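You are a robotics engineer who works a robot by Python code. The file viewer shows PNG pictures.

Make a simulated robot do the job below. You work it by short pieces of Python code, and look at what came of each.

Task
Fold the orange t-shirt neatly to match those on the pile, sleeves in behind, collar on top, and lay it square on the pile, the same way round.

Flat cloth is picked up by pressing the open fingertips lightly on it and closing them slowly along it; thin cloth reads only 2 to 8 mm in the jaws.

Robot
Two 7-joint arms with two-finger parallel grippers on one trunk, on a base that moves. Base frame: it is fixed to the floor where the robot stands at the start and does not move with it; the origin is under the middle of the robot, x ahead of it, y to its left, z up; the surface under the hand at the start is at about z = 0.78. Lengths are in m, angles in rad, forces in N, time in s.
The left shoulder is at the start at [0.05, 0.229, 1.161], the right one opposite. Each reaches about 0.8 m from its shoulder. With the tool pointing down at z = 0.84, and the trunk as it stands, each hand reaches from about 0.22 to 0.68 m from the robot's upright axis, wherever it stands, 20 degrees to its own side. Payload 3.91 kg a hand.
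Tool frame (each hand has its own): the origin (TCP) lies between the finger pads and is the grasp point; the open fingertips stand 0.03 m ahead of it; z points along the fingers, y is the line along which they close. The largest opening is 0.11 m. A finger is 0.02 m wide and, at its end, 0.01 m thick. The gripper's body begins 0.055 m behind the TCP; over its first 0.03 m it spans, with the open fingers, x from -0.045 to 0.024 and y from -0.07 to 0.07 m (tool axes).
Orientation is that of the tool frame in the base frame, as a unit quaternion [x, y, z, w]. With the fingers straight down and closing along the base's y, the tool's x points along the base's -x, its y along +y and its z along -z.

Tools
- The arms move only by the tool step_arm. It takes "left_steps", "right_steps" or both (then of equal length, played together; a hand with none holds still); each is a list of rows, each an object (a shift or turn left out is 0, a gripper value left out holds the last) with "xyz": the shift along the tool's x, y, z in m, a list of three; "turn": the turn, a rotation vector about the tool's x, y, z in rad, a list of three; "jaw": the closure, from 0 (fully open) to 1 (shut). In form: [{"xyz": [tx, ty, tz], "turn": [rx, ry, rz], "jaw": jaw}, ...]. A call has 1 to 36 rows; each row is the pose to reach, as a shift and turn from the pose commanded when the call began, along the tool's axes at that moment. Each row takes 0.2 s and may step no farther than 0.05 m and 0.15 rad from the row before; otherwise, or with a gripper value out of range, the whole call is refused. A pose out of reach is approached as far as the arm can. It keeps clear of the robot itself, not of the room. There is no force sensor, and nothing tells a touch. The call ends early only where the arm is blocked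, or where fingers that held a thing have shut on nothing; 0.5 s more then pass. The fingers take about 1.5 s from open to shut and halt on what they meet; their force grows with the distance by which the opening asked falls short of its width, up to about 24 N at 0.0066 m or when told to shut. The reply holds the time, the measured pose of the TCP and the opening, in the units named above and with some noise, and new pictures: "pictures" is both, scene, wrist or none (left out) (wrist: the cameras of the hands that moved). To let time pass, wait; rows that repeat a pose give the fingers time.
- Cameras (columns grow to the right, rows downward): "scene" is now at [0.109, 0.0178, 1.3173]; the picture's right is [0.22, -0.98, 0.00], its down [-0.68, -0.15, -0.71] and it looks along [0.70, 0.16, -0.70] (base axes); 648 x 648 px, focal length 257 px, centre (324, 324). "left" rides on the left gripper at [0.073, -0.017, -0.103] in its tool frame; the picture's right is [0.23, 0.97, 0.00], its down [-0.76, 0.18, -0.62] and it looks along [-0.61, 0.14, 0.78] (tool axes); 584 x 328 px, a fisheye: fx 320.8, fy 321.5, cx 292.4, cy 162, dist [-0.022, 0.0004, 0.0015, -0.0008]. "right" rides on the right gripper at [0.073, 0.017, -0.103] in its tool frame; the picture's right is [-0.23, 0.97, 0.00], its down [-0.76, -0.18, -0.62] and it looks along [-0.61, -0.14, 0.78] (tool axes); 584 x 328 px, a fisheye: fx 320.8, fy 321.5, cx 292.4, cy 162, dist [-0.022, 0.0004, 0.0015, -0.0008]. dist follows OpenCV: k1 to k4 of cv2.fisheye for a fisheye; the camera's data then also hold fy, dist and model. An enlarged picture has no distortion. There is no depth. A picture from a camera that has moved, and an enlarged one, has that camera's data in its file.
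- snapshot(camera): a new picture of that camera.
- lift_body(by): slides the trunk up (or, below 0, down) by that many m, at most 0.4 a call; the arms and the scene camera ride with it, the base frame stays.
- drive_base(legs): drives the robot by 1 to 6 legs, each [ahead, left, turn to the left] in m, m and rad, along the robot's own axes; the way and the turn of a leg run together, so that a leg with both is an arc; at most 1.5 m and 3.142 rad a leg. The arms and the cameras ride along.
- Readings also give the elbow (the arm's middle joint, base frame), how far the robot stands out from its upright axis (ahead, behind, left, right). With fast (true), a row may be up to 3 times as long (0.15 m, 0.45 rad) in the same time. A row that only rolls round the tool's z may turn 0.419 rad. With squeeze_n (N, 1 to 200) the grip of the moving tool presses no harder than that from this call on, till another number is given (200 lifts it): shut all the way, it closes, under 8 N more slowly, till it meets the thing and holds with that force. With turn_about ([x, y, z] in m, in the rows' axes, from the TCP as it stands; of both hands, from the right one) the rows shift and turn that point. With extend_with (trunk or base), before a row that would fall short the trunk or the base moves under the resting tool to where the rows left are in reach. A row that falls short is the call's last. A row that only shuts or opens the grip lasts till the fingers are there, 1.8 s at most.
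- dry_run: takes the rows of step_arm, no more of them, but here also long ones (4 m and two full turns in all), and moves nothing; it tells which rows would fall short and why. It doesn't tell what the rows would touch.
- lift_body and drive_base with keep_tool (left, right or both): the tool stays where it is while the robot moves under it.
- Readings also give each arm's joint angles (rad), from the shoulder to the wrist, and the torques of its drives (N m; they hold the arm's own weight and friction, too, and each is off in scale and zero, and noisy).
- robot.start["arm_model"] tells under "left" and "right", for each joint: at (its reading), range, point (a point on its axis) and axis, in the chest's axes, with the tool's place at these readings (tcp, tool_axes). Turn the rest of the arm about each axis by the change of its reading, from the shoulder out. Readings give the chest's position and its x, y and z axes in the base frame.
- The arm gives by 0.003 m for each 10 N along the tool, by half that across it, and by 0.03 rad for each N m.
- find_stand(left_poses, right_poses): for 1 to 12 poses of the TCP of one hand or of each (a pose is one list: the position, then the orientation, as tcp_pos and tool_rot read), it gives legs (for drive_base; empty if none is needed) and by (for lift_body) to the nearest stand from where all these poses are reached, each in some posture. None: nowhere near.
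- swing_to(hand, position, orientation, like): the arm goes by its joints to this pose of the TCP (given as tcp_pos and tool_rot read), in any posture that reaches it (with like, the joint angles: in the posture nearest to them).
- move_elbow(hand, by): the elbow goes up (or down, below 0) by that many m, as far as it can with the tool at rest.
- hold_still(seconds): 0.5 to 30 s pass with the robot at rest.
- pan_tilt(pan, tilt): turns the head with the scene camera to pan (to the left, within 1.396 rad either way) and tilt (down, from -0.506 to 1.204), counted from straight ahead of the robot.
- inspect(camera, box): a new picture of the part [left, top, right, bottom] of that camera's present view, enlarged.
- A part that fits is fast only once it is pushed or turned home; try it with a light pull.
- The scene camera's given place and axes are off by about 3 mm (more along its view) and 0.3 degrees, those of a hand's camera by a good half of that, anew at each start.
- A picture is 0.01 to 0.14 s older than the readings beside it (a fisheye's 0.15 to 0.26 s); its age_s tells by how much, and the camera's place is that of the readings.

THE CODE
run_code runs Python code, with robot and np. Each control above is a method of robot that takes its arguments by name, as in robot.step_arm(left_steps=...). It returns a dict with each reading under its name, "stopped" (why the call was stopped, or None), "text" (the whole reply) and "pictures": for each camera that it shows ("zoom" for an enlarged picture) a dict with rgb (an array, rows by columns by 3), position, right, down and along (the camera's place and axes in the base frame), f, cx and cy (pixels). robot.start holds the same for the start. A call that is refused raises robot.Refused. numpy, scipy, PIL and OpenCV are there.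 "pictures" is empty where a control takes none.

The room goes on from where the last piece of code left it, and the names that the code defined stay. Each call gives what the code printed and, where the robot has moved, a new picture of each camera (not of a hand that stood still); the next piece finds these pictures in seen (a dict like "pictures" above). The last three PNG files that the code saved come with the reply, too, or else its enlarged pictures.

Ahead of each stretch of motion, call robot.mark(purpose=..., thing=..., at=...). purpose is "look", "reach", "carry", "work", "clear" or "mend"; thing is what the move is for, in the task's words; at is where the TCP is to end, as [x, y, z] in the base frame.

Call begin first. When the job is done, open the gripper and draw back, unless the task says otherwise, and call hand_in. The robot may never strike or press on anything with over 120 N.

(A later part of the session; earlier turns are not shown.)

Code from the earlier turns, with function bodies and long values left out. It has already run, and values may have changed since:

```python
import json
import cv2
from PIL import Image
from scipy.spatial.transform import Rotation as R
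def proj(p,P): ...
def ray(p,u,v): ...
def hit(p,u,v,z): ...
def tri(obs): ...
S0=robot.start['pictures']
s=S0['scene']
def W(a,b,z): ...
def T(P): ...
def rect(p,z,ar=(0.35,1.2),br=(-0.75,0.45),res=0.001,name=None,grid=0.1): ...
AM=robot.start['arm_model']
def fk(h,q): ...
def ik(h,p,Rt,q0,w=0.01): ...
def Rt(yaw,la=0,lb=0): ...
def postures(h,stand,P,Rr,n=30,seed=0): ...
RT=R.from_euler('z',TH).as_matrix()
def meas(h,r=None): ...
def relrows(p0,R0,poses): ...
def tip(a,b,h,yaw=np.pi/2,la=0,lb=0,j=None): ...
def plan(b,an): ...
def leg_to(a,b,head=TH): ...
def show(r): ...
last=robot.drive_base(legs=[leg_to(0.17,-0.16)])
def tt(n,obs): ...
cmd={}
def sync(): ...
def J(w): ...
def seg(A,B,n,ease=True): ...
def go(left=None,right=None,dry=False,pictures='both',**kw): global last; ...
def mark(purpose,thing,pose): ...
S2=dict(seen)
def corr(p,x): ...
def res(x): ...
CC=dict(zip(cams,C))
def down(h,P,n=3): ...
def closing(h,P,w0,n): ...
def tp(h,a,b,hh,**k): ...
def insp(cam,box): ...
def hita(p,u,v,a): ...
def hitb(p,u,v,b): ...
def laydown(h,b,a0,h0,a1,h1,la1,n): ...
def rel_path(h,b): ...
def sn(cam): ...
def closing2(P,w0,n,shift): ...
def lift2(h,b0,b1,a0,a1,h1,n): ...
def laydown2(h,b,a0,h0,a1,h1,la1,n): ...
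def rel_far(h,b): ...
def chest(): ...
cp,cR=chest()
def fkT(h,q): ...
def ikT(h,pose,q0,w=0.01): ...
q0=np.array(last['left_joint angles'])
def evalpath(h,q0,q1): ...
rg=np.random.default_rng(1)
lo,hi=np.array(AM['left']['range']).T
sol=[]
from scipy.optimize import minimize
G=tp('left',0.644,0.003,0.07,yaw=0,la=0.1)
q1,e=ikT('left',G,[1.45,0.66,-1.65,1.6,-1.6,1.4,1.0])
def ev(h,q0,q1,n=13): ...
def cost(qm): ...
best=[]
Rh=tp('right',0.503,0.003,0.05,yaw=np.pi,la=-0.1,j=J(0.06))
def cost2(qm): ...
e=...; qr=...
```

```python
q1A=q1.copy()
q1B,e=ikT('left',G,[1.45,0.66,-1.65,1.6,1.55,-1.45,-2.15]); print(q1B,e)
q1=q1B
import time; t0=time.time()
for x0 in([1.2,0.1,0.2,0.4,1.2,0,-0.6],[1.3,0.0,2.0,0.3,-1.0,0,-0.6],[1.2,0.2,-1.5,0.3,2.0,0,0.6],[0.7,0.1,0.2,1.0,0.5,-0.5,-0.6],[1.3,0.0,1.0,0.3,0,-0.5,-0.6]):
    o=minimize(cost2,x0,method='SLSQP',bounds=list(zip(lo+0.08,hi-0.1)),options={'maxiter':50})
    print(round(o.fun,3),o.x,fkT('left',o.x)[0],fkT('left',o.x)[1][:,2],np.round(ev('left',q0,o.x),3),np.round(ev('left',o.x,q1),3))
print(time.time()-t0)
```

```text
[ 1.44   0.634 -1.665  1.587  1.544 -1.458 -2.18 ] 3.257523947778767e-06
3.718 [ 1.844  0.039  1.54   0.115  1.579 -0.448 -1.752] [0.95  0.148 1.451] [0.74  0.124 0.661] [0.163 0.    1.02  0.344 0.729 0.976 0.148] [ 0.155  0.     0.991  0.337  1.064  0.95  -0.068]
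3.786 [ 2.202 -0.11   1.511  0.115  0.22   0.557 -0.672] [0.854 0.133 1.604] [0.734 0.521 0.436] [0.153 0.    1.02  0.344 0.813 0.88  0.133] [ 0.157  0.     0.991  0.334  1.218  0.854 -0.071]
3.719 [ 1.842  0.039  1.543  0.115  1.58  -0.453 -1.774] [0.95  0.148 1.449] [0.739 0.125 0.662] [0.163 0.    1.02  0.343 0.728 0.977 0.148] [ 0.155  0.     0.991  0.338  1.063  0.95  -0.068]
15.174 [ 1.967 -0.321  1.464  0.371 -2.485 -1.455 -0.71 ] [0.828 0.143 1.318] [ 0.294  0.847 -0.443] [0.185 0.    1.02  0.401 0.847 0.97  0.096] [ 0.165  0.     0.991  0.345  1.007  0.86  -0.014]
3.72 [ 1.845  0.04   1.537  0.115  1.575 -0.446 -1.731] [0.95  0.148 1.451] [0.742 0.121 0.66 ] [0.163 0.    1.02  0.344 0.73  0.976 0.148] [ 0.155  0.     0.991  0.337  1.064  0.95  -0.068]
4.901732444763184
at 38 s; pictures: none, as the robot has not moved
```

```python
def hopcost(A,B):
    dev,sink,ez_,mb,Ln,ma,mnb=ev('left',A,B,9)
    return Ln+2000*max(0,dev-0.13)**2+2000*max(0,sink-0.02)**2+2000*max(0,0.91-ez_)**2+2000*max(0,mb-(0.335 if A is q0 else 0.31))**2+2000*max(0,ma-0.96)**2+2000*max(0,-0.05-mnb)**2+0.015*np.sum((A-B)**2)
def c3(x,qe):
    a,b=x[:7],x[7:]
    return hopcost(q0,a)+hopcost(a,b)+hopcost(b,qe)+sum(2000*max(0,0.90-fkT('left',m)[0][2])**2 for m in(a,b))
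l=lo+0.1;u=hi-0.1;l[3]=0.3
res3=[]
for nm,qe,x0 in(('A',q1A,[1.4,-0.2,2.0,0.4,0.8,0.3,0.7, 1.3,0.1,-1.5,0.4,-1.4,0.3,0.9]),('B',q1B,[1.4,-0.2,2.0,0.4,1.0,0.3,0.5, 1.3,0.1,-1.5,0.4,1.5,-0.3,-2.0]),('B',q1B,[1.0,-0.2,1.2,0.9,1.0,0.1,0.3, 0.8,0.1,0,1.0,0.5,-0.8,-1.5]),('B',q1B,[1.4,-0.2,1.8,1.0,0.,0.1,0.3, 0.9,-0.1,0.8,1.0,-0.6,-1.5,-2.0])):
    o=minimize(c3,x0,args=(qe,),method='SLSQP',bounds=list(zip(l,u))*2,options={'maxiter':45}); a,b=o.x[:7],o.x[7:]; res3.append((nm,qe,a,b))
    print(nm,round(o.fun,3))
    for m in(a,b): print('   ',m,fkT('left',m)[0],fkT('left',m)[1][:,2],fkT('left',m)[2][3])
    print('   ',np.round(ev('left',q0,a),3),np.round(ev('left',a,b),3),np.round(ev('left',b,qe),3))
```

```text
A 1.558
    [ 1.307 -0.301  1.885  0.833  1.289 -0.343  0.464] [0.92  0.205 0.92 ] [ 0.881  0.457 -0.122] [ 0.512 -0.006  1.075]
    [ 0.9    0.309 -0.661  0.601 -2.46  -0.383  0.809] [0.945 0.12  0.943] [ 0.98  -0.093  0.176] [0.468 0.151 0.986]
    [0.07  0.02  0.937 0.338 0.293 0.92  0.205] [0.132 0.    0.91  0.31  0.324 0.961 0.12 ] [ 0.13   0.     0.91   0.296  0.464  0.957 -0.052]
B 1.483
    [ 1.252 -0.276  1.644  0.761  1.569 -0.418 -2.039] [0.937 0.208 0.98 ] [0.891 0.446 0.085] [0.511 0.003 1.063]
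    [ 0.846  0.326 -0.571  0.685  0.485  0.43  -2.287] [0.932 0.118 0.961] [ 0.955 -0.142  0.261] [0.457 0.158 0.975]
    [0.087 0.008 0.938 0.337 0.341 0.937 0.208] [0.097 0.    0.911 0.311 0.283 0.961 0.118] [ 0.13   0.     0.911  0.296  0.464  0.948 -0.052]
B 1.238
    [ 1.251 -0.083  2.129  0.38   1.026 -0.993 -0.455] [0.942 0.14  1.001] [0.874 0.148 0.462] [0.514 0.059 1.052]
    [ 0.989  0.209 -0.344  0.964  0.347 -1.406 -1.045] [0.865 0.085 0.915] [ 0.464 -0.004 -0.886] [0.489 0.126 1.008]
    [0.126 0.021 0.913 0.337 0.42  0.958 0.14 ] [0.021 0.    0.913 0.31  0.164 0.942 0.085] [ 0.103  0.     0.991  0.296  0.343  0.867 -0.029]
B 1.196
    [ 1.219 -0.082  2.046  0.323  1.222 -0.859 -0.531] [0.949 0.145 0.978] [0.905 0.227 0.361] [0.511 0.06  1.044]
    [ 0.968  0.206 -0.558  1.037 -0.047 -1.225 -1.365] [0.895 0.088 0.942] [ 0.694  0.33  -0.64 ] [0.485 0.122 1.   ]
    [0.113 0.021 0.91  0.336 0.4   0.961 0.145] [0.018 0.    0.91  0.294 0.119 0.949 0.088] [ 0.084  0.     0.991  0.296  0.34   0.895 -0.025]
at 38 s; pictures: none, as the robot has not moved
```

```python
nm,qe,qa,qb=res3[3]
print(np.round(ev('left',qa,q1B),3),np.round(ev('left',q0,qb),3))
def c2(x,qe): 
    c=0
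    for A,B in((q0,x),(x,qe)):
        dev,sink,ez_,mb,Ln,ma,mnb=ev('left',A,B,13)
        c+=Ln+2000*max(0,dev-0.17)**2+2000*max(0,sink-0.02)**2+2000*max(0,0.91-ez_)**2+4000*max(0,mb-0.335)**2+2000*max(0,ma-0.97)**2+2000*max(0,-0.06-mnb)**2+0.015*np.sum((A-B)**2)
    return c
for e0 in([1.44,0.634,-1.665,1.587,1.544,-1.458,-2.18],[0.9,0.5,-0.8,1.6,1.0,-1.9,-2.3]):
  for Gp in(G,tp('left',0.72,0.03,0.10,yaw=0,la=-0.4),tp('left',0.78,0.05,0.12,yaw=0.3,la=-0.6)):
    qe_,e=ikT('left',Gp,e0,0.02)
    o=minimize(c2,qa,args=(qe_,),method='SLSQP',bounds=list(zip(l,u)),options={'maxiter':45})
    print(round(o.fun,3),qe_,round(e,3),o.x,fkT('left',o.x)[0],'\n     ',np.round(ev('left',q0,o.x),3),np.round(ev('left',o.x,qe_),3))
```

```text
[ 0.37   0.     0.91   0.36   1.084  0.949 -0.074] [0.512 0.    1.    0.555 1.343 0.951 0.081]
2.641 [ 1.44   0.634 -1.665  1.587  1.544 -1.458 -2.18 ] 0.0 [ 1.883 -0.062  1.758  0.3    0.982 -0.546 -1.669] [0.945 0.116 1.46 ] 
      [0.174 0.    1.02  0.34  0.748 0.973 0.116] [ 0.171  0.     0.991  0.336  1.086  0.945 -0.072]
2.08 [ 1.458  0.77  -1.66   1.759  1.101 -1.222 -2.044] 0.0 [ 1.547 -0.12   1.674  0.3    1.682 -1.157 -1.821] [0.91  0.132 1.302] 
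      [0.176 0.    1.02  0.339 0.637 0.971 0.132] [ 0.173  0.     1.034  0.335  0.859  0.91  -0.03 ]
1.729 [ 1.41   0.778 -1.589  1.668  0.925 -1.111 -1.783] 0.0 [ 1.399 -0.162  1.775  0.3    1.655 -1.311 -1.106] [0.901 0.113 1.199] 
      [0.172 0.    1.02  0.338 0.575 0.97  0.113] [0.171 0.    1.037 0.335 0.715 0.901 0.008]
1.303 [ 0.884  0.476 -0.846  1.587  1.02  -1.949 -2.325] 0.0 [ 1.198 -0.184  1.922  0.3    1.466 -1.431 -0.878] [0.881 0.086 1.062] 
      [0.17  0.009 0.91  0.335 0.507 0.958 0.086] [0.078 0.    0.91  0.333 0.442 0.881 0.   ]
1.285 [ 0.854  0.609 -0.836  1.759  0.734 -1.625 -2.352] 0.0 [ 1.173 -0.243  1.743  0.316  1.724 -1.383 -0.951] [0.881 0.072 1.056] 
      [0.17  0.006 0.91  0.336 0.512 0.958 0.072] [0.1   0.    0.91  0.335 0.41  0.881 0.03 ]
1.206 [ 0.838  0.586 -0.758  1.668  0.587 -1.454 -2.157] 0.0 [ 1.19  -0.283  1.776  0.484  1.622 -1.12  -0.823] [0.911 0.093 1.023] 
      [0.142 0.009 0.91  0.335 0.45  0.949 0.093] [0.139 0.    0.91  0.335 0.441 0.911 0.05 ]
at 38 s; pictures: none, as the robot has not moved
```

```python
G=tp('left',0.646,0.003,0.07,yaw=0,la=0.05)
qe_,e=ikT('left',G,[0.93,0.5,-0.92,1.6,1.05,-1.88,-2.3],0.02)
o=minimize(c2,[1.198,-0.184,1.922,0.3,1.466,-1.431,-0.878],args=(qe_,),method='SLSQP',bounds=list(zip(l,u)),options={'maxiter':60})
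qm=o.x
print(round(o.fun,3),qe_,round(e,4),qm,fkT('left',qm)[0],'\n     ',np.round(ev('left',q0,qm,41),3),np.round(ev('left',qm,qe_,41),3))
for A,B in((q0,qm),(qm,qe_)):
    for t in np.linspace(0,1,7):
        P,Q,pts=fkT('left',A+(B-A)*t); print('tcp',P,'z',Q[:,2],'cam',P+Q@[0.1,0,-0.1],'wrist',pts[5],'elbow',pts[3])
```

```text
1.345 [ 0.914  0.523 -0.916  1.63   1.047 -1.878 -2.286] 0.0 [ 1.194 -0.191  1.888  0.3    1.525 -1.434 -0.887] [0.879 0.087 1.062] 
      [0.171 0.009 0.91  0.336 0.509 0.957 0.087] [ 0.091  0.     0.909  0.335  0.48   0.879 -0.003]
tcp [0.679 0.211 0.901] z [-0.149  0.002 -0.989] cam [0.694 0.311 1.   ] wrist [0.707 0.211 1.089] elbow [0.523 0.01  1.215]
tcp [0.779 0.253 0.893] z [ 0.225  0.304 -0.926] cam [0.789 0.31  1.022] wrist [0.736 0.195 1.069] elbow [0.527 0.013 1.186]
tcp [0.87  0.263 0.919] z [ 0.581  0.471 -0.664] cam [0.854 0.268 1.059] wrist [0.76  0.173 1.045] elbow [0.529 0.016 1.156]
tcp [0.934 0.24  0.964] z [ 0.824  0.494 -0.277] cam [0.879 0.199 1.087] wrist [0.777 0.146 1.016] elbow [0.528 0.019 1.127]
tcp [0.957 0.192 1.012] z [0.896 0.419 0.147] cam [0.867 0.119 1.092] wrist [0.787 0.113 0.984] elbow [0.524 0.022 1.097]
tcp [0.937 0.137 1.048] z [0.787 0.322 0.527] cam [0.832 0.045 1.071] wrist [0.787 0.076 0.948] elbow [0.517 0.025 1.069]
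tcp [0.879 0.087 1.062] z [0.534 0.27  0.801] cam [ 0.789 -0.018  1.033] wrist [0.778 0.036 0.91 ] elbow [0.507 0.028 1.04 ]
tcp [0.879 0.087 1.062] z [0.534 0.27  0.801] cam [ 0.789 -0.018  1.033] wrist [0.778 0.036 0.91 ] elbow [0.507 0.028 1.04 ]
tcp [0.863 0.13  1.098] z [ 0.488 -0.235  0.841] cam [0.804 0.057 0.993] wrist [0.771 0.175 0.938] elbow [0.508 0.066 1.035]
tcp [0.844 0.131 1.13 ] z [ 0.46  -0.691  0.557] cam [0.814 0.144 0.993] wrist [0.757 0.262 1.024] elbow [0.504 0.099 1.03 ]
tcp [0.823 0.093 1.132] z [ 0.407 -0.912  0.046] cam [0.821 0.197 1.036] wrist [0.745 0.267 1.123] elbow [0.497 0.129 1.025]
tcp [0.791 0.041 1.086] z [ 0.292 -0.817 -0.497] cam [0.825 0.178 1.081] wrist [0.736 0.196 1.18 ] elbow [0.486 0.156 1.018]
tcp [0.737 0.003 0.994] z [ 0.122 -0.463 -0.878] cam [0.812 0.096 1.07 ] wrist [0.714 0.091 1.161] elbow [0.471 0.182 1.009]
tcp [0.647 0.003 0.882] z [-0.05  -0.    -0.999] cam [0.752 0.003 0.977] wrist [0.657 0.003 1.072] elbow [0.451 0.21  1.001]
at 38 s; pictures: none, as the robot has not moved
```

```python
def c2b(x,qe): 
    c=0
    for A,B,m in((q0,x,0.337),(x,qe,0.315)):
        dev,sink,ez_,mb,Ln,ma,mnb=ev('left',A,B,21)
        c+=Ln+2000*max(0,dev-0.165)**2+2000*max(0,sink-0.02)**2+2000*max(0,0.91-ez_)**2+4000*max(0,mb-m)**2+2000*max(0,ma-0.97)**2+2000*max(0,-0.06-mnb)**2+0.015*np.sum((A-B)**2)
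    return c
o=minimize(c2b,qm,args=(qe_,),method='SLSQP',bounds=list(zip(l,u)),options={'maxiter':60}); qm=o.x
e1,e2=ev('left',q0,qm,41),ev('left',qm,qe_,41); print(qm,np.round(e1,3),np.round(e2,3))
def swing(h,q):
    global last
    P,Q,_=fkT(h,q)
    last=robot.swing_to(hand=h,position=(RT@P).tolist(),orientation=R.from_matrix(RT@Q).as_quat().tolist(),like=[float(x) for x in q])
    cmd[h]=(P,Q,cmd[h][2]); show(last); print(last['text'][-300:])
if e1[0]<0.185 and e2[0]<0.185 and max(e1[3],e2[3])<0.34:
    mark('reach','orange t-shirt, far edge at the middle',G)
    swing('left',qm)
```

```text
[ 1.171 -0.2    1.732  0.3    1.656 -1.286 -0.86 ] [0.165 0.006 0.91  0.337 0.503 0.961 0.081] [ 0.111  0.     0.91   0.316  0.51   0.899 -0.008]
Traceback (most recent call last):
  File "code36", line 16, in <module>
    swing('left',qm)
    ~~~~~^^^^^^^^^^^
  File "code36", line 12, in swing
    last=robot.swing_to(hand=h,position=(RT@P).tolist(),orientation=R.from_matrix(RT@Q).as_quat().tolist(),like=[float(x) for x in q])
Refused: it found no way there; nothing moved
at 38 s; pictures: scene
```

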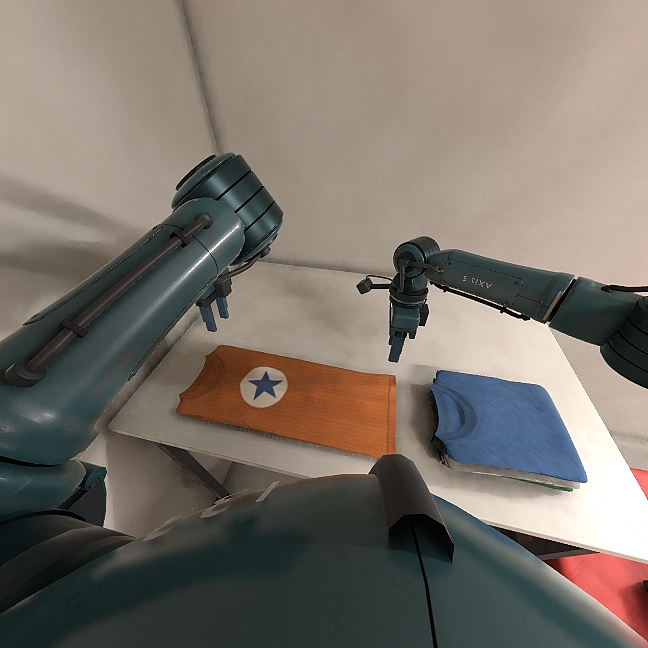

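```python
cands=[np.array([1.19,-0.283,1.776,0.484,1.622,-1.12,-0.823]),res3[3][2],res3[0][2]]
for i,qc in enumerate(cands):
    print(i,np.round(ev('left',q0,qc,41),3))
    try:
        swing('left',qc); print('done',i); break
    except robot.Refused as e: print('refused',i,e)
```

```text
0 [0.143 0.01  0.91  0.335 0.451 0.949 0.093]
refused 0 it found no way there; nothing moved
1 [0.113 0.021 0.91  0.336 0.401 0.961 0.145]
refused 1 it found no way there; nothing moved
2 [0.07  0.02  0.937 0.338 0.293 0.92  0.205]
stopped: None clock 40.9
left tip [0.9466, 0.2191, 0.9168] z [ 0.881  0.457 -0.124] x [-0.022  0.3    0.954] w 0.046 elbow [ 0.511 -0.007  1.071]
    q [1.29, -0.305, 1.838, 0.836, 1.306, -0.323, 0.492] tq [14.0, 0.87, -6.59, -1.14, -0.05, -1.25, 0.08]
right tip [0.6753, -0.2104, 0.8742] z [-0.149 -0.003 -0.989] x [-0.003  1.    -0.002] w 0.0456 elbow [ 0.523 -0.445  1.125]
    q [1.457, 0.241, -1.614, 1.213, -1.527, 1.553, -0.609] tq [14.47, -1.17, 5.07, 0.18, 0.12, 0.05, 0.11]
base [ 0.174 -0.158] 0.206 chest z 1.1599
605, -0.325, 1.1251]
trunk travel left (down, up): [-0.381, 0.122]
robot x, y, heading: [0.2037, -0.118, 0.206]
stands out: [0.79, 0.3, 0.42, 0.35]
chest position: [0.2012, -0.119, 1.1599]
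chest axes: [[0.979, 0.2037, -0.0001], [-0.2037, 0.979, 0.0], [0.0001, 0.0, 1.0]]
head pan, tilt: [0.22, 0.777]
done 2
at 41 s; pictures: scene, left
```

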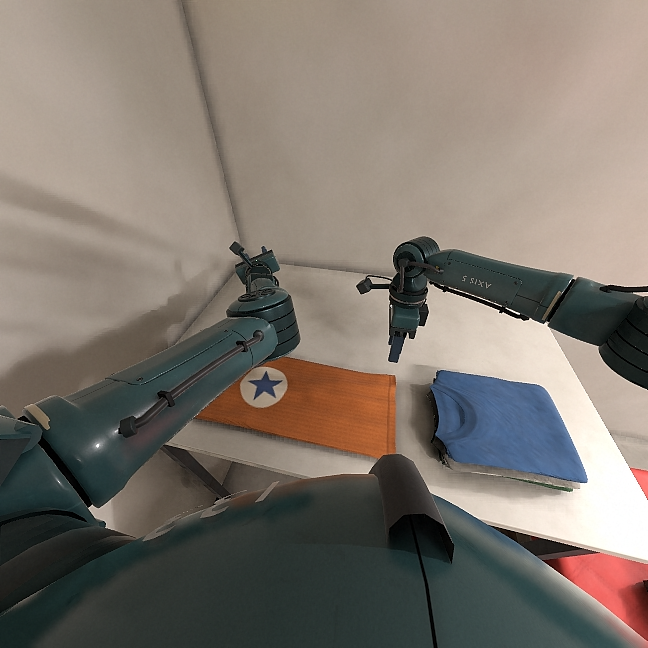

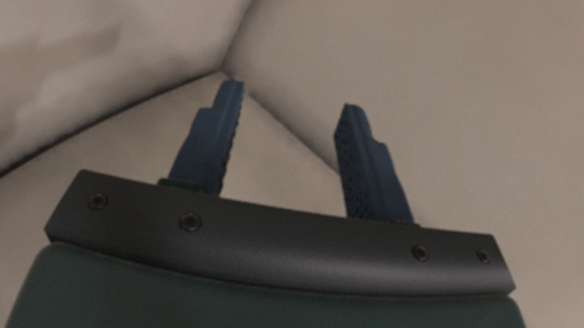

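```python
cp,cR=chest(); q0=np.array(last['left_joint angles'])
def c4(x):
    dev,sink,ez_,mb,Ln,ma,mnb=ev('left',q0,x,15)
    P,Q,pts=fkT('left',x); ang=np.linalg.norm(R.from_matrix(Q@G[1].T).as_rotvec())
    return Ln+np.linalg.norm(P-G[0])+0.1*ang+2000*max(0,dev-0.10)**2+2000*max(0,sink-0.01)**2+2000*max(0,0.935-ez_)**2+4000*max(0,mb-0.325)**2+2000*max(0,ma-0.97)**2+2000*max(0,0.89-P[2])**2+0.01*np.sum((q0-x)**2)
outs=[]
for j3 in(-0.6,-0.9,-1.2):
    l=lo+0.15;u=hi-0.15;l[3]=0.6;u[2]=j3;u[5]=-0.5;l[5]=-1.7
    o=minimize(c4,[0.9,0.4,j3,1.0,0.5,-1.2,-1.5],method='SLSQP',bounds=list(zip(l,u)),options={'maxiter':80}); outs.append(o.x)
    P,Q,pts=fkT('left',o.x); print(round(o.fun,3),o.x,P,Q[:,2],Q[:,0],pts[3],np.round(ev('left',q0,o.x,41),3))
```

```text
0.907 [ 0.823  0.243 -0.6    0.855 -1.288 -0.757 -1.007] [0.916 0.147 0.967] [0.882 0.44  0.168] [-0.28   0.204  0.938] [0.457 0.132 0.966] [0.101 0.    0.935 0.295 0.244 0.959 0.147]
0.999 [ 0.951  0.386 -0.9    0.734 -1.447 -0.69  -0.471] [0.933 0.172 0.993] [0.916 0.26  0.305] [-0.37   0.256  0.893] [0.47 0.17 1.  ] [0.1   0.    0.935 0.3   0.283 0.97  0.172]
1.115 [ 1.044  0.523 -1.2    0.756 -1.488 -0.866 -0.212] [0.916 0.199 1.033] [0.856 0.168 0.488] [-0.515  0.202  0.833] [0.468 0.207 1.026] [0.101 0.    0.937 0.309 0.349 0.971 0.199]
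at 41 s; pictures: none, as the robot has not moved
```

```python
G=tp('left',0.646,0.003,0.07,yaw=0,la=0.05)
qA,e=ikT('left',G,q1A,0.02)
for qq in(qA,q1B,qe_): print(np.round(ev('left',q0,qq,41),3))
def c5(x,qe):
    c=0
    for A,B in((q0,x),(x,qe)):
        dev,sink,ez_,mb,Ln,ma,mnb=ev('left',A,B,15)
        c+=Ln+2000*max(0,dev-0.10)**2+2000*max(0,sink-0.01)**2+2000*max(0,0.935-ez_)**2+4000*max(0,mb-0.32)**2+2000*max(0,ma-0.97)**2+2000*max(0,-0.04-mnb)**2+0.01*np.sum((A-B)**2)
    return c
l=lo+0.15;u=hi-0.15;l[3]=0.6
outs=[]
for qe,x0 in((qA,[0.951,0.386,-0.9,0.734,-1.447,-0.69,-0.471]),(qA,[0.951,0.386,-0.9,0.734,-1.447,0.2,0.5]),(qe_,[0.9,0.3,-0.7,0.9,0,-1.0,-1.4]),(q1B,[0.9,0.3,-0.7,0.9,0,-1.0,-1.4])):
    o=minimize(c5,x0,args=(qe,),method='SLSQP',bounds=list(zip(l,u)),options={'maxiter':80}); outs.append((o.x,qe))
    P,Q,pts=fkT('left',o.x); print(round(o.fun,3),o.x,P,Q[:,2],Q[:,0],pts[3],'\n    ',np.round(ev('left',q0,o.x,41),3),np.round(ev('left',o.x,qe,41),3))
```

```text
[ 0.664  0.     0.937  0.446  1.808  0.922 -0.187]
[ 0.559  0.     0.937  0.359  1.456  0.924 -0.138]
[ 0.363  0.     0.937  0.365  1.02   0.92  -0.032]
1.958 [ 1.688  0.361 -0.871  0.6   -2.712  0.349  0.731] [0.972 0.153 1.373] [0.982 0.048 0.184] [-0.19   0.231  0.954] [0.516 0.163 1.207] 
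     [0.106 0.    0.937 0.321 0.77  0.972 0.1  ] [ 0.109  0.     0.997  0.3    0.659  0.972 -0.009]
1.958 [ 1.689  0.361 -0.87   0.6   -2.712  0.35   0.733] [0.972 0.153 1.373] [0.982 0.048 0.183] [-0.189  0.234  0.954] [0.516 0.163 1.207] 
     [0.106 0.    0.937 0.321 0.771 0.972 0.1  ] [ 0.109  0.     0.997  0.3    0.66   0.972 -0.009]
0.704 [ 0.708 -0.041 -0.025  1.21  -0.726 -0.9   -0.889] [0.882 0.131 0.955] [ 0.81   0.474 -0.346] [-0.495  0.868  0.029] [0.44  0.055 0.938] 
     [0.072 0.    0.934 0.293 0.199 0.931 0.131] [ 0.069  0.     0.938  0.27   0.328  0.882 -0.005]
0.887 [ 0.721  0.144 -0.48   1.094 -1.034 -0.989 -0.844] [0.878 0.117 0.958] [ 0.813  0.582 -0.026] [-0.445  0.649  0.617] [0.44  0.104 0.94 ] 
     [0.101 0.    0.935 0.297 0.267 0.945 0.117] [ 0.1    0.     0.935  0.296  0.375  0.891 -0.02 ]
at 41 s; pictures: none, as the robot has not moved
```

```python
qm=outs[3][0]
qend,e=ikT('left',G,[1.25,0.62,-1.4,1.6,1.38,-1.6,-2.2],0.02); print(qend,np.round(ev('left',qm,qend,41),3))
mark('reach','orange t-shirt, far edge at the middle',G)
swing('left',qm)
qn=np.array(last['left_joint angles']); cp,cR=chest()
e2=ev('left',qn,qend,41); print(np.round(e2,3))
if np.abs(qn-qm).max()<0.4 and e2[0]<0.15 and e2[3]<0.33: swing('left',qend)
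```

```text
[ 1.248  0.647 -1.401  1.63   1.355 -1.586 -2.172] [ 0.067  0.     0.935  0.299  0.326  0.884 -0.002]
stopped: None clock 45.3
left tip [0.9022, 0.1346, 0.9566] z [ 0.814  0.58  -0.031] x [-0.443  0.653  0.614] w 0.046 elbow [0.439 0.101 0.94 ]
    q [0.714, 0.134, -0.459, 1.094, -1.045, -0.977, -0.85] tq [12.41, 1.48, 0.33, 4.15, -0.92, 0.13, 0.05]
right tip [0.6752, -0.2104, 0.8742] z [-0.149 -0.003 -0.989] x [-0.003  1.    -0.002] w 0.0456 elbow [ 0.523 -0.445  1.125]
    q [1.456, 0.241, -1.616, 1.211, -1.527, 1.552, -0.611] tq [14.56, -0.95, 5.04, 0.19, 0.12, 0.06, 0.12]
base [ 0.174 -0.158] 0.206 chest z 1.1616
w: [0.605, -0.325, 1.1251]
trunk travel left (down, up): [-0.381, 0.122]
robot x, y, heading: [0.2037, -0.118, 0.206]
stands out: [0.74, 0.3, 0.33, 0.35]
chest position: [0.2013, -0.1192, 1.1616]
chest axes: [[0.979, 0.2037, 0.0], [-0.2037, 0.979, 0.0], [0.0, 0.0, 1.0]]
head pan, tilt: [0.22, 0.777]
[ 0.069  0.     0.935  0.299  0.33   0.884 -0.003]
stopped: None clock 49.0
left tip [0.6455, 0.0032, 0.8534] z [-0.052  0.002 -0.999] x [ 0.999 -0.001 -0.052] w 0.046 elbow [0.471 0.238 1.078]
    q [1.229, 0.642, -1.375, 1.628, 1.342, -1.604, -2.178] tq [11.61, 1.58, 5.75, 0.63, 0.13, -0.23, 0.05]
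right tip [0.6753, -0.2104, 0.8742] z [-0.149 -0.003 -0.989] x [-0.003  1.    -0.002] w 0.0456 elbow [ 0.523 -0.445  1.125]
    q [1.456, 0.241, -1.616, 1.211, -1.527, 1.552, -0.611] tq [14.36, -1.4, 5.02, 0.16, 0.13, 0.06, 0.12]
base [ 0.174 -0.158] 0.206 chest z 1.1615
05, -0.325, 1.1251]
trunk travel left (down, up): [-0.381, 0.122]
robot x, y, heading: [0.2037, -0.118, 0.206]
stands out: [0.59, 0.3, 0.47, 0.35]
chest position: [0.2013, -0.1191, 1.1615]
chest axes: [[0.979, 0.2036, -0.0001], [-0.2036, 0.979, 0.0], [0.0001, 0.0, 1.0]]
head pan, tilt: [0.22, 0.777]
at 49 s; pictures: scene, left
```

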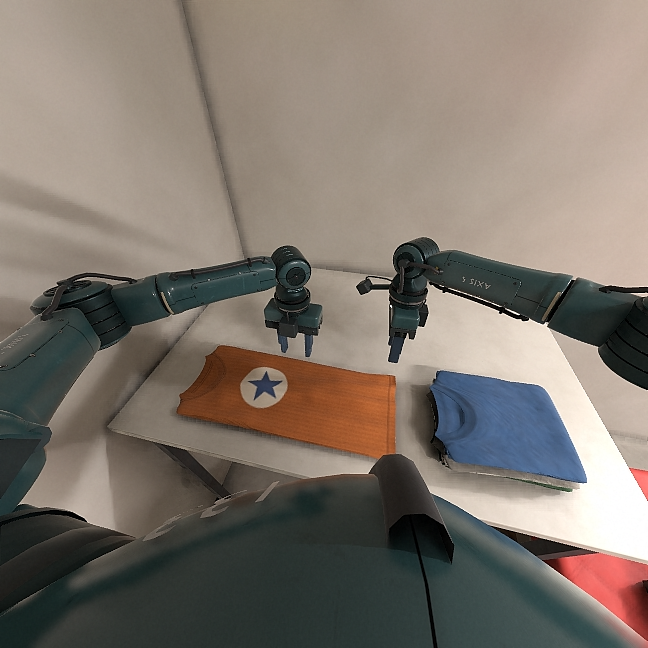

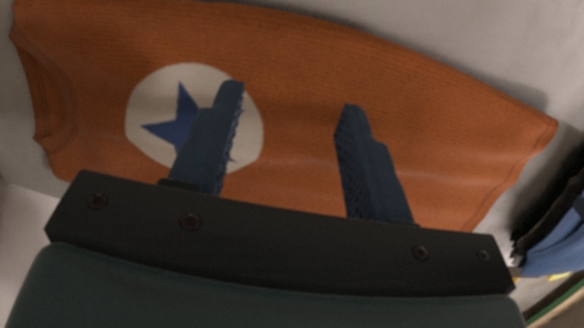

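```python
sync(); cmd['left']=(cmd['left'][0],cmd['left'][1],J(0.046))
pl=corr(seen['left'],CC['left'])
z=insp('scene',[160,280,420,540]); zpile=insp('scene',[420,340,600,520])
tt('starTop',[(z,218,256),(pl,141,126)])
tt('starFarL',[(z,264,225),(pl,181,82)])
tt('hemFar',[(z,588,237),(pl,558,122)])
tt('neckF',[(z,112,189),(pl,10,35)])
tt('neckN',[(z,47,286),(pl,34,137)])
rect(zpile,0.831,ar=(0.42,0.76),br=(-0.62,-0.25),res=0.0004,name='a.png',grid=0.05)
rect(pl,0.789,ar=(0.42,0.78),br=(-0.3,0.32),res=0.0006,name='b.png',grid=0.05)
def seq(aN,aF,lean,db):
    out={}
    for h,a,yaw,la in(('left',aF,0,lean),('right',aN,np.pi,-lean)):
        out[h]=[tp(h,a,0.003,0.05,yaw=yaw,la=la),tp(h,a,0.003,0.0,yaw=yaw,la=la),tp(h,a,0.003,0.2,yaw=yaw,la=la),tp(h,a,-0.02,0.31,yaw=yaw,la=la),
          tp(h,a+0.01,-0.29+db,0.30,yaw=yaw,la=la),tp(h,a+0.01,-0.526+db,0.065,yaw=yaw,la=la,lb=-0.7),tp(h,a+0.01,-0.57+db,0.09,yaw=yaw,la=la,lb=-0.65)]
    return out
for lean in(0.0,0.1,0.2):
  for db in(0.25,0.29,0.33):
    sq=seq(0.503,0.644,lean,db); print(lean,db,end=' '); go(sq['left'],sq['right'],dry=True)
```

```text
starTop [0.5727, 0.1062, 0.8009] [[0.3, 0.1], [-0.3, 0.0]]
starFarL [0.6152, 0.0759, 0.8001] [[1.7, 0.4], [-2.4, 0.2]]
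hemFar [0.667, -0.2311, 0.8017] [[0.2, -0.3], [-0.3, 0.0]]
neckF [0.6332, 0.2551, 0.7834] [[2.2, 2.2], [-3.2, 0.2]]
neckN [0.5178, 0.2543, 0.7828] [[2.1, 1.7], [-2.0, 0.3]]
0.0 0.25 DRY: left hand would fall short: row 6, 7 (row 6: joint 2 at its end (1 is at the shoulder); short by 0.087 m and 0.175 rad; no clear posture reaches the last pose from here; it does with the base 0.141 m ahead and -0.141 to the left; with extend_with the robot looks for a place from which the rows are in reach)
0.0 0.29 DRY: left hand would fall short: row 6, 7 (row 6: joint 2 at its end (1 is at the shoulder); short by 0.052 m and 0.105 rad; no clear posture reaches the last pose from here; it does with the base 0.141 m ahead and -0.141 to the left; with extend_with the robot looks for a place from which the rows are in reach)
0.0 0.33 DRY: left hand would fall short: row 6, 7 (row 6: joint 2 at its end (1 is at the shoulder); short by 0.02 m and 0.035 rad; no clear posture reaches the last pose from here; it does with the base 0.071 m ahead and -0.071 to the left; it does with the tool turned by [0.087, -0.401, -0.314] rad about the base axes; with extend_with the robot looks for a place from which the rows are in reach)
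0.1 0.25 DRY: left hand would fall short: row 6, 7 (row 6: joint 2, 6 at its end (1 is at the shoulder); short by 0.098 m and 0.192 rad; no clear posture reaches the last pose from here; it does with the base 0.141 m ahead and -0.141 to the left; with extend_with the robot looks for a place from which the rows are in reach)
0.1 0.29 DRY: left hand would fall short: row 6, 7 (row 6: joint 2 at its end (1 is at the shoulder); short by 0.065 m and 0.122 rad; no clear posture reaches the last pose from here; it does with the base 0.141 m ahead and -0.141 to the left; with extend_with the robot looks for a place from which the rows are in reach)
0.1 0.33 DRY: left hand would fall short: row 6, 7 (row 6: joint 2 at its end (1 is at the shoulder); short by 0.032 m and 0.07 rad; no clear posture reaches the last pose from here; it does with the base 0.141 m ahead and -0.141 to the left; with extend_with the robot looks for a place from which the rows are in reach)
0.2 0.25 DRY: left hand would fall short: row 6, 7 (row 6: joint 2, 6 at its end (1 is at the shoulder); short by 0.109 m and 0.244 rad; no clear posture reaches the last pose from here; it does with the base 0.141 m ahead and -0.141 to the left; with extend_with the robot looks for a place from which the rows are in reach)
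0.2 0.29 DRY: left hand would fall short: row 6, 7 (row 6: joint 2, 6 at its end (1 is at the shoulder); short by 0.078 m and 0.157 rad; no clear posture reaches the last pose from here; it does with the base 0.141 m ahead and -0.141 to the left; with extend_with the robot looks for a place from which the rows are in reach)
0.2 0.33 DRY: left hand would fall short: row 6, 7 (row 6: joint 2, 6 at its end (1 is at the shoulder); short by 0.045 m and 0.087 rad; no clear posture reaches the last pose from here; it does with the base 0.141 m ahead and -0.141 to the left; with extend_with the robot looks for a place from which the rows are in reach)
at 49 s; pictures: scene, a.png, b.png
```

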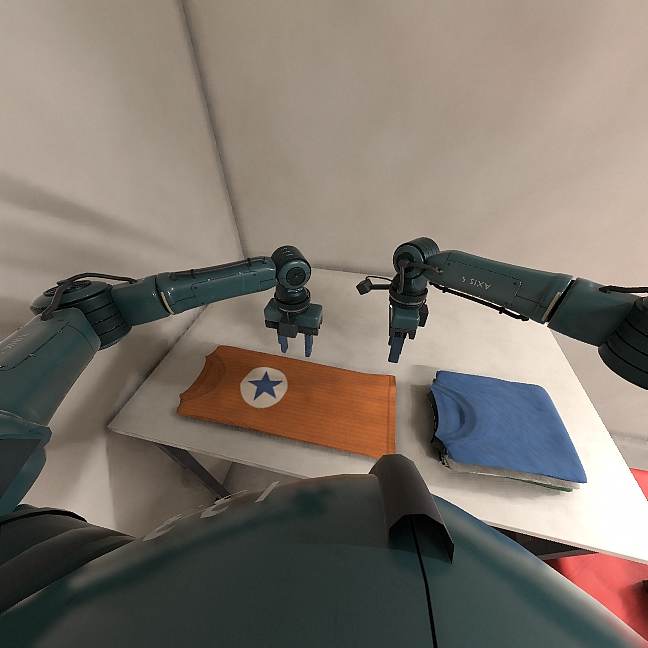

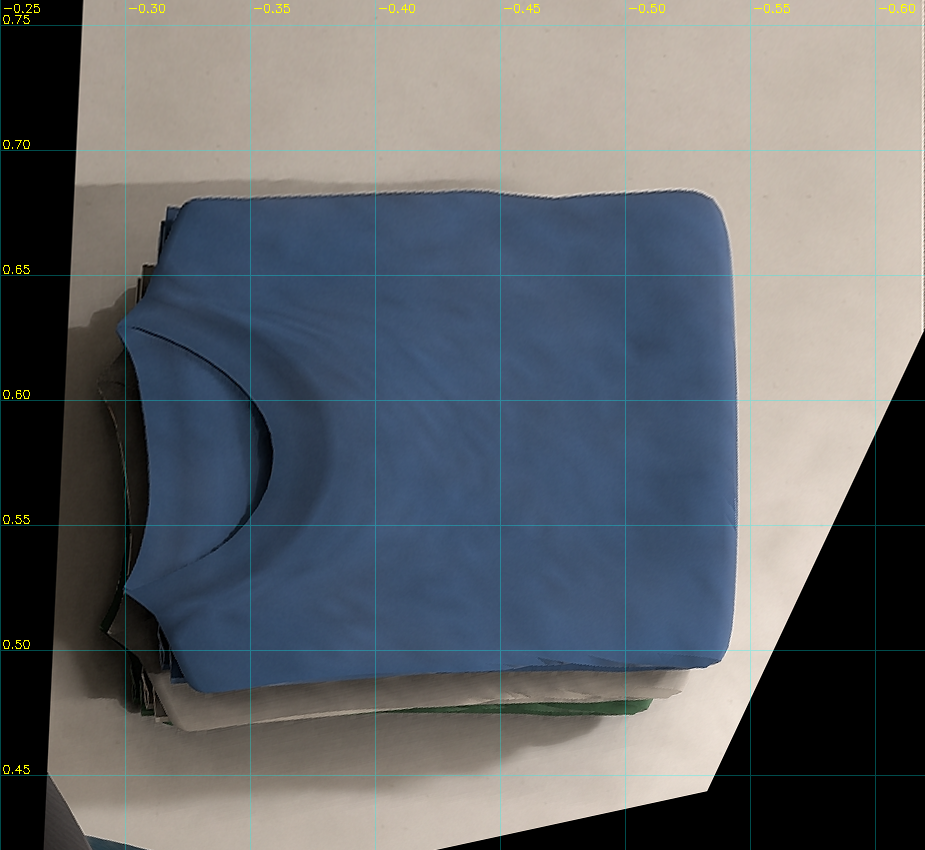

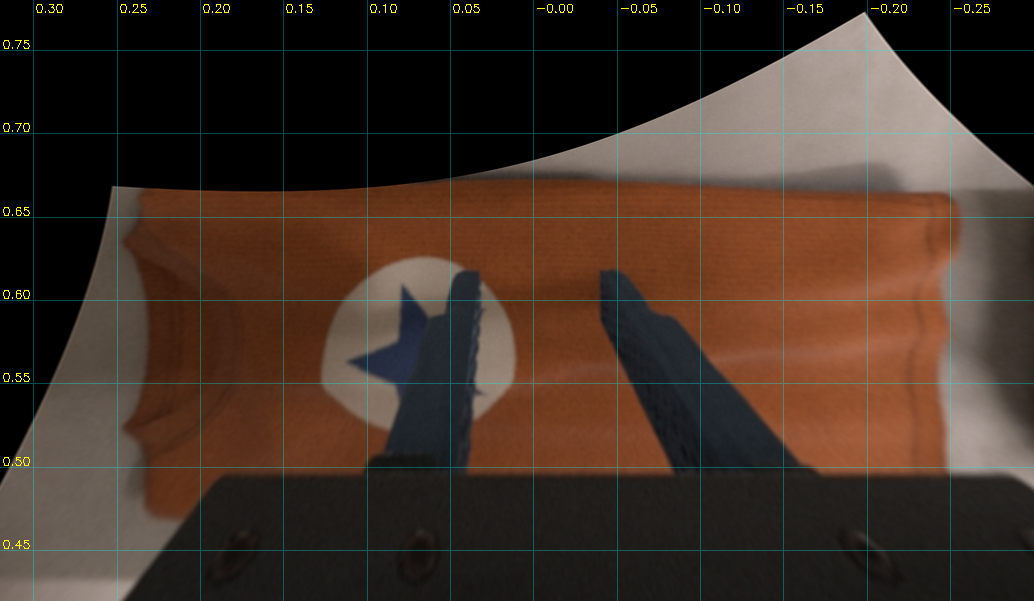

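```python
def seq2(db,btop,l0,l1,lean=0.06):
    out={}
    for h,a,yaw,la in(('left',0.644,0,lean),('right',0.503,np.pi,-lean)):
        k=dict(yaw=yaw,la=la)
        out[h]=[tp(h,a,0.002,0.05,**k),tp(h,a,0.002,0.0,**k),tp(h,a,btop*0.5,0.17,lb=l0*0.5,**k),tp(h,a+0.012,btop,0.315,lb=l0,**k),
          tp(h,a+0.012,-0.30+db,0.29,lb=l0,**k),tp(h,a+0.015,-0.526+db,0.062,lb=l1,**k),tp(h,a+0.015,-0.565+db,0.085,lb=l1+0.12,**k),tp(h,a+0.015,-0.565+db,0.15,lb=l1+0.35,**k)]
    return out
for db in(0.33,0.36,0.39,0.42):
  for l0,l1 in((-0.4,-0.7),(-0.55,-0.8)):
    sq=seq2(db,-0.27+db,l0,l1); print(db,l0,l1,end=' '); go(sq['left'],sq['right'],dry=True)
```

```text
0.33 -0.4 -0.7 DRY: left hand would fall short: row 6, 7, 8 (row 6: joint 2, 6 at its end (1 is at the shoulder); short by 0.034 m and 0.035 rad; no clear posture reaches the last pose from here; it does with the base 0.1 m ahead and 0.0 to the left and the trunk moved by -0.15; with extend_with the robot looks for a place from which the rows are in reach)
0.33 -0.55 -0.8 DRY: left hand would fall short: row 6, 7, 8 (row 6: joint 2, 6 at its end (1 is at the shoulder); short by 0.056 m and 0.035 rad; no clear posture reaches the last pose from here; it does with the base 0.1 m ahead and 0.0 to the left and the trunk moved by -0.15; with extend_with the robot looks for a place from which the rows are in reach)
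0.36 -0.4 -0.7 DRY: left hand would fall short: row 6, 7 (row 6: joint 2 at its end (1 is at the shoulder); short by 0.008 m and 0.0 rad; no clear posture reaches the last pose from here; it does with the base 0.1 m ahead and 0.0 to the left and the trunk moved by -0.15; with extend_with the robot looks for a place from which the rows are in reach)
0.36 -0.55 -0.8 DRY: left hand would fall short: row 6, 7, 8 (row 6: joint 2 at its end (1 is at the shoulder); short by 0.03 m and 0.017 rad; no clear posture reaches the last pose from here; it does with the base 0.1 m ahead and 0.0 to the left and the trunk moved by -0.15; with extend_with the robot looks for a place from which the rows are in reach)
0.39 -0.4 -0.7 DRY: every row is in reach
0.39 -0.55 -0.8 DRY: every row is in reach
0.42 -0.4 -0.7 DRY: right hand would fall short: row 4 (row 4: joint 2 at its end (1 is at the shoulder); short by 0.049 m and 0.07 rad; another posture of the arm reaches the last pose; with extend_with the robot looks for a place from which the rows are in reach)
0.42 -0.55 -0.8 DRY: every row is in reach
at 49 s; pictures: scene
```

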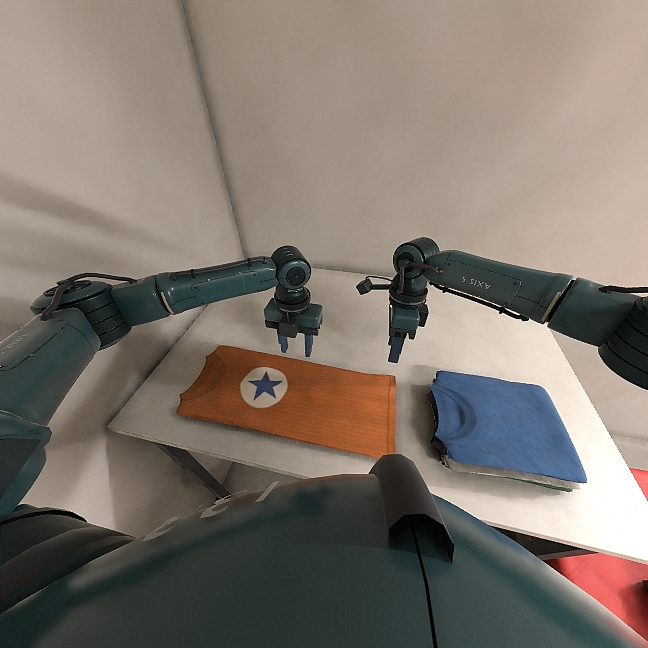

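```python
import os
fs=sorted(os.listdir('.')); print([f for f in fs if 'left' in f or 'right' in f])
im=Image.open([f for f in fs if 'left' in f][-2]); print(im.info)
rect(corr(s,CC['scene']),0.0,ar=(-0.1,1.2),br=(-1.5,0.5),res=0.002,name='a.png',grid=0.1);
```

```text
[]
Traceback (most recent call last):
  File "code43", line 3, in <module>
    im=Image.open([f for f in fs if 'left' in f][-2]); print(im.info)
                  ~~~~~~~~~~~~~~~~~~~~~~~~~~~~~~^^^^
IndexError: list index out of range
at 49 s; pictures: none, as the robot has not moved
```

```python
print(fs,os.getcwd())
rect(corr(s,CC['scene']),0.0,ar=(-0.1,1.2),br=(-1.5,0.5),res=0.002,name='a.png',grid=0.1);
i1=rect(corr(S0['right'],CC['right']),0.0,ar=(-0.3,1.0),br=(-1.5,0.5),res=0.002,name='b.png',grid=0.1);
Image.fromarray(cv2.resize(S2['right']['rgb'],None,fx=2,fy=2)).save('c.png')
```

```text
['.link', '.mark', '.new', '.shown', 'a.png', 'b.png', 'c.png', 'now.json', 'pics', 'printed.txt'] /workdir/runs/start0
at 49 s; pictures: a.png, b.png, c.png
```

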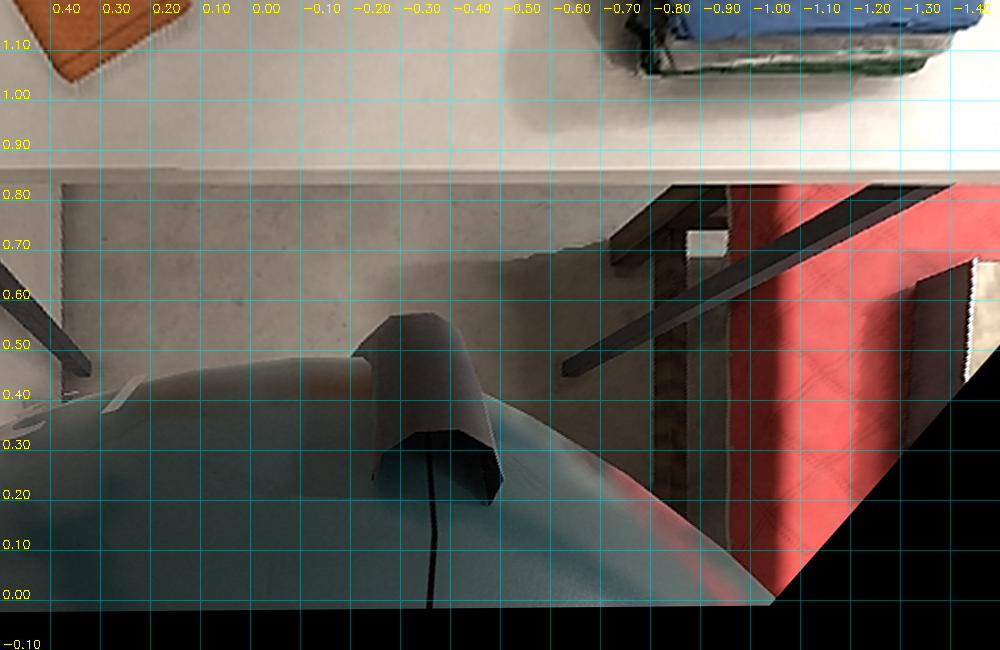

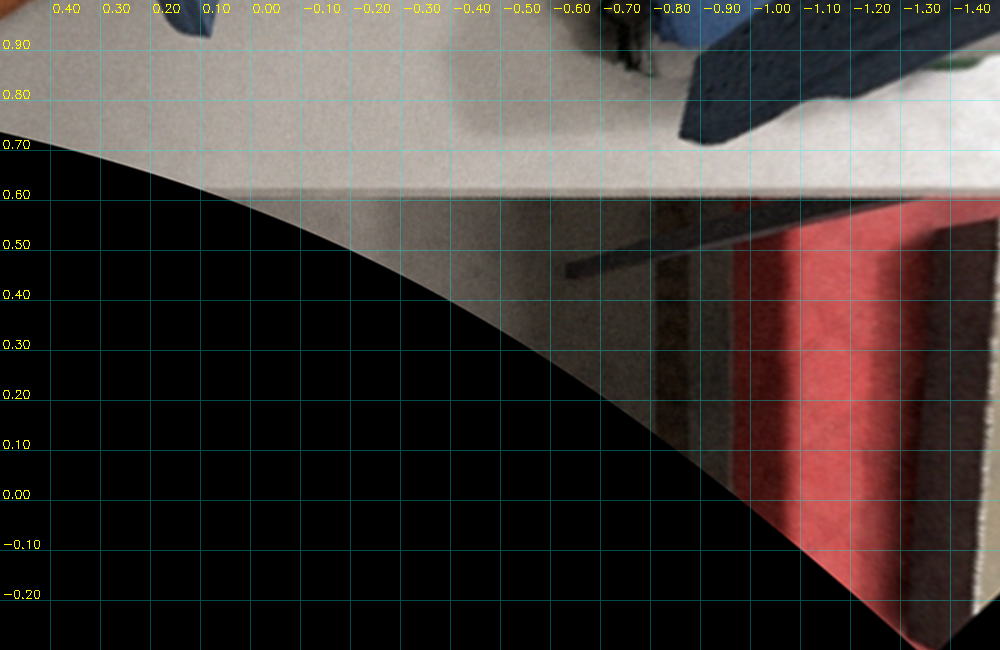

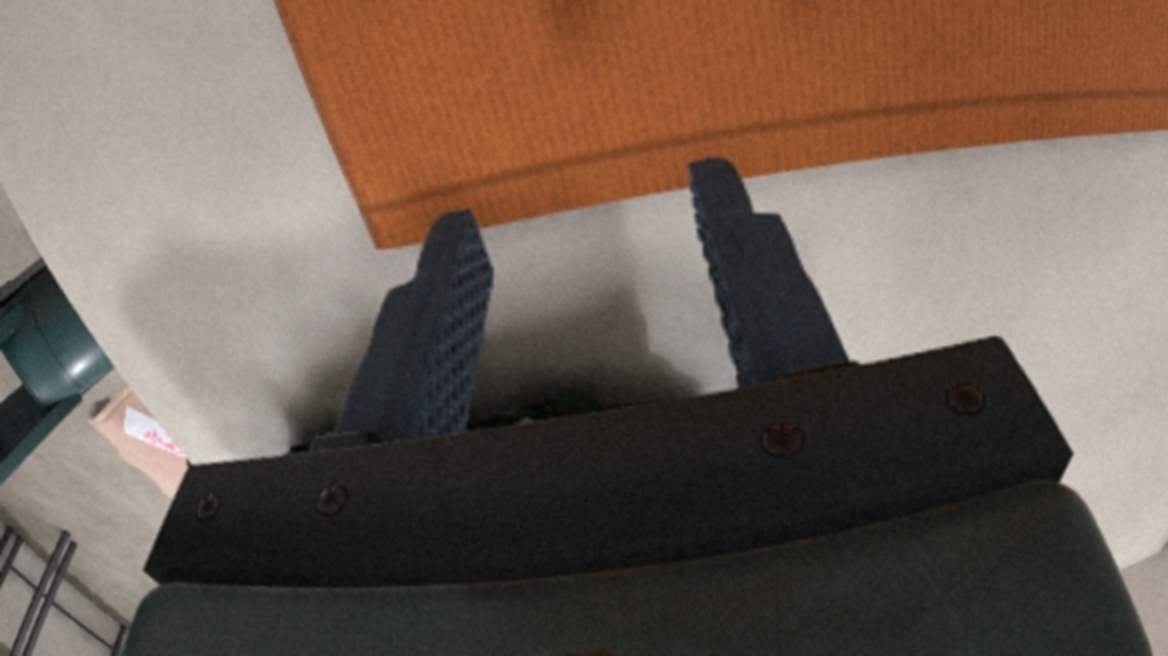

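```python
fs=sorted(os.listdir('pics')); print([f for f in fs if 'left' in f or 'right' in f])
im=Image.open('pics/'+[f for f in fs if 'left' in f][-2]); print(im.info)
```

```text
['000_left.json', '000_left.png', '000_right.json', '000_right.png', '001_left.json', '001_left.png', '001_right.json', '001_right.png', '008_left.json', '008_left.png', '008_right.json', '008_right.png', '014_left.json', '014_left.png', '014_right.json', '014_right.png', '033_left.json', '033_left.png', '033_right.json', '033_right.png', '035_left.json', '035_left.png', '035_right.json', '035_right.png', '039_left.json', '039_left.png', '039_right.json', '039_right.png', '040_left.json', '040_left.png', '040_right.json', '040_right.png', '042_left.json', '042_left.png', '042_right.json', '042_right.png', '043_left.json', '043_left.png', '043_right.json', '043_right.png', '045_left.json', '045_left.png', '045_right.json', '045_right.png', '049_left.json', '049_left.png', '049_right.json', '049_right.png', '051_left.json', '051_left.png', '051_right.json', '051_right.png', '053_left.json', '053_left.png', '053_right.json', '053_right.png', '056_left.json', '056_left.png', '056_right.json', '056_right.png', '058_left.json', '058_left.png', '058_right.json', '058_right.png', '060_left.json', '060_left.png', '060_right.json', '060_right.png', '062_left.json', '062_left.png', '062_right.json', '062_right.png', '064_left.json', '064_left.png', '064_right.json', '064_right.png', '066_left.json', '066_left.png', '066_right.json', '066_right.png', '068_left.json', '068_left.png', '068_right.json', '068_right.png', '070_left.json', '070_left.png', '070_right.json', '070_right.png', '071_left.json', '071_left.png', '071_right.json', '071_right.png', '073_left.json', '073_left.png', '073_right.json', '073_right.png',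 '075_left.json', '075_left.png', '075_right.json', '075_right.png', '078_left.json', '078_left.png', '078_right.json', '078_right.png', '080_left.json', '080_left.png', '080_right.json', '080_right.png', '084_left.json', '084_left.png', '084_right.json', '084_right.png', '086_left.json', '086_left.png', '086_right.json', '086_right.png', '091_left.json', '091_left.png', '091_right.json', '091_right.png', '093_left.json', '093_left.png', '093_right.json', '093_right.png', '095_left.json', '095_left.png', '095_right.json', '095_right.png', '097_left.json', '097_left.png', '097_right.json', '097_right.png', '101_left.json', '101_left.png', '101_right.json', '101_right.png', '104_left.json', '104_left.png', '104_right.json', '104_right.png', '116_left.json', '116_left.png', '116_right.json', '116_right.png', '125_left.json', '125_left.png', '125_right.json', '125_right.png']
Traceback (most recent call last):
  File "code45", line 2, in <module>
    im=Image.open('pics/'+[f for f in fs if 'left' in f][-2]); print(im.info)
PIL.UnidentifiedImageError: cannot identify image file 'pics/125_left.json'
at 49 s; pictures: none, as the robot has not moved
```

```python
print(open('pics/062_right.json').read())
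def load(n):
    d=json.load(open('pics/'+n+'.json')); p={k:(np.array(v) if isinstance(v,list) else v) for k,v in d.items()}
    p['rgb']=np.array(Image.open('pics/'+n+'.png').convert('RGB')); return p
def crop(n,box,f=3):
    im=load(n)['rgb'][box[1]:box[3],box[0]:box[2]]
    im=(255*(im/255.)**0.7).astype(np.uint8)
    return cv2.resize(im,None,fx=f,fy=f,interpolation=cv2.INTER_CUBIC)
Image.fromarray(np.hstack([crop(n,[0,0,240,328],2) for n in('056_right','062_right','078_right')])).save('a.png')
Image.fromarray(np.hstack([crop(n,[0,0,240,328],2) for n in('056_left','062_left','078_left')])).save('b.png')
```

```text
{"position": [0.4863, -0.0463, 0.9846], "right": [0.9552, -0.0259, 0.2946], "down": [-0.1881, -0.822, 0.5375], "along": [0.2282, -0.5689, -0.7901], "f": 320.8, "cx": 292.4, "cy": 162.0, "fy": 321.5, "dist": [-0.022, 0.0004, 0.0015, -0.0008], "model": "fisheye", "age_s": 0.246}
at 49 s; pictures: a.png, b.png
```

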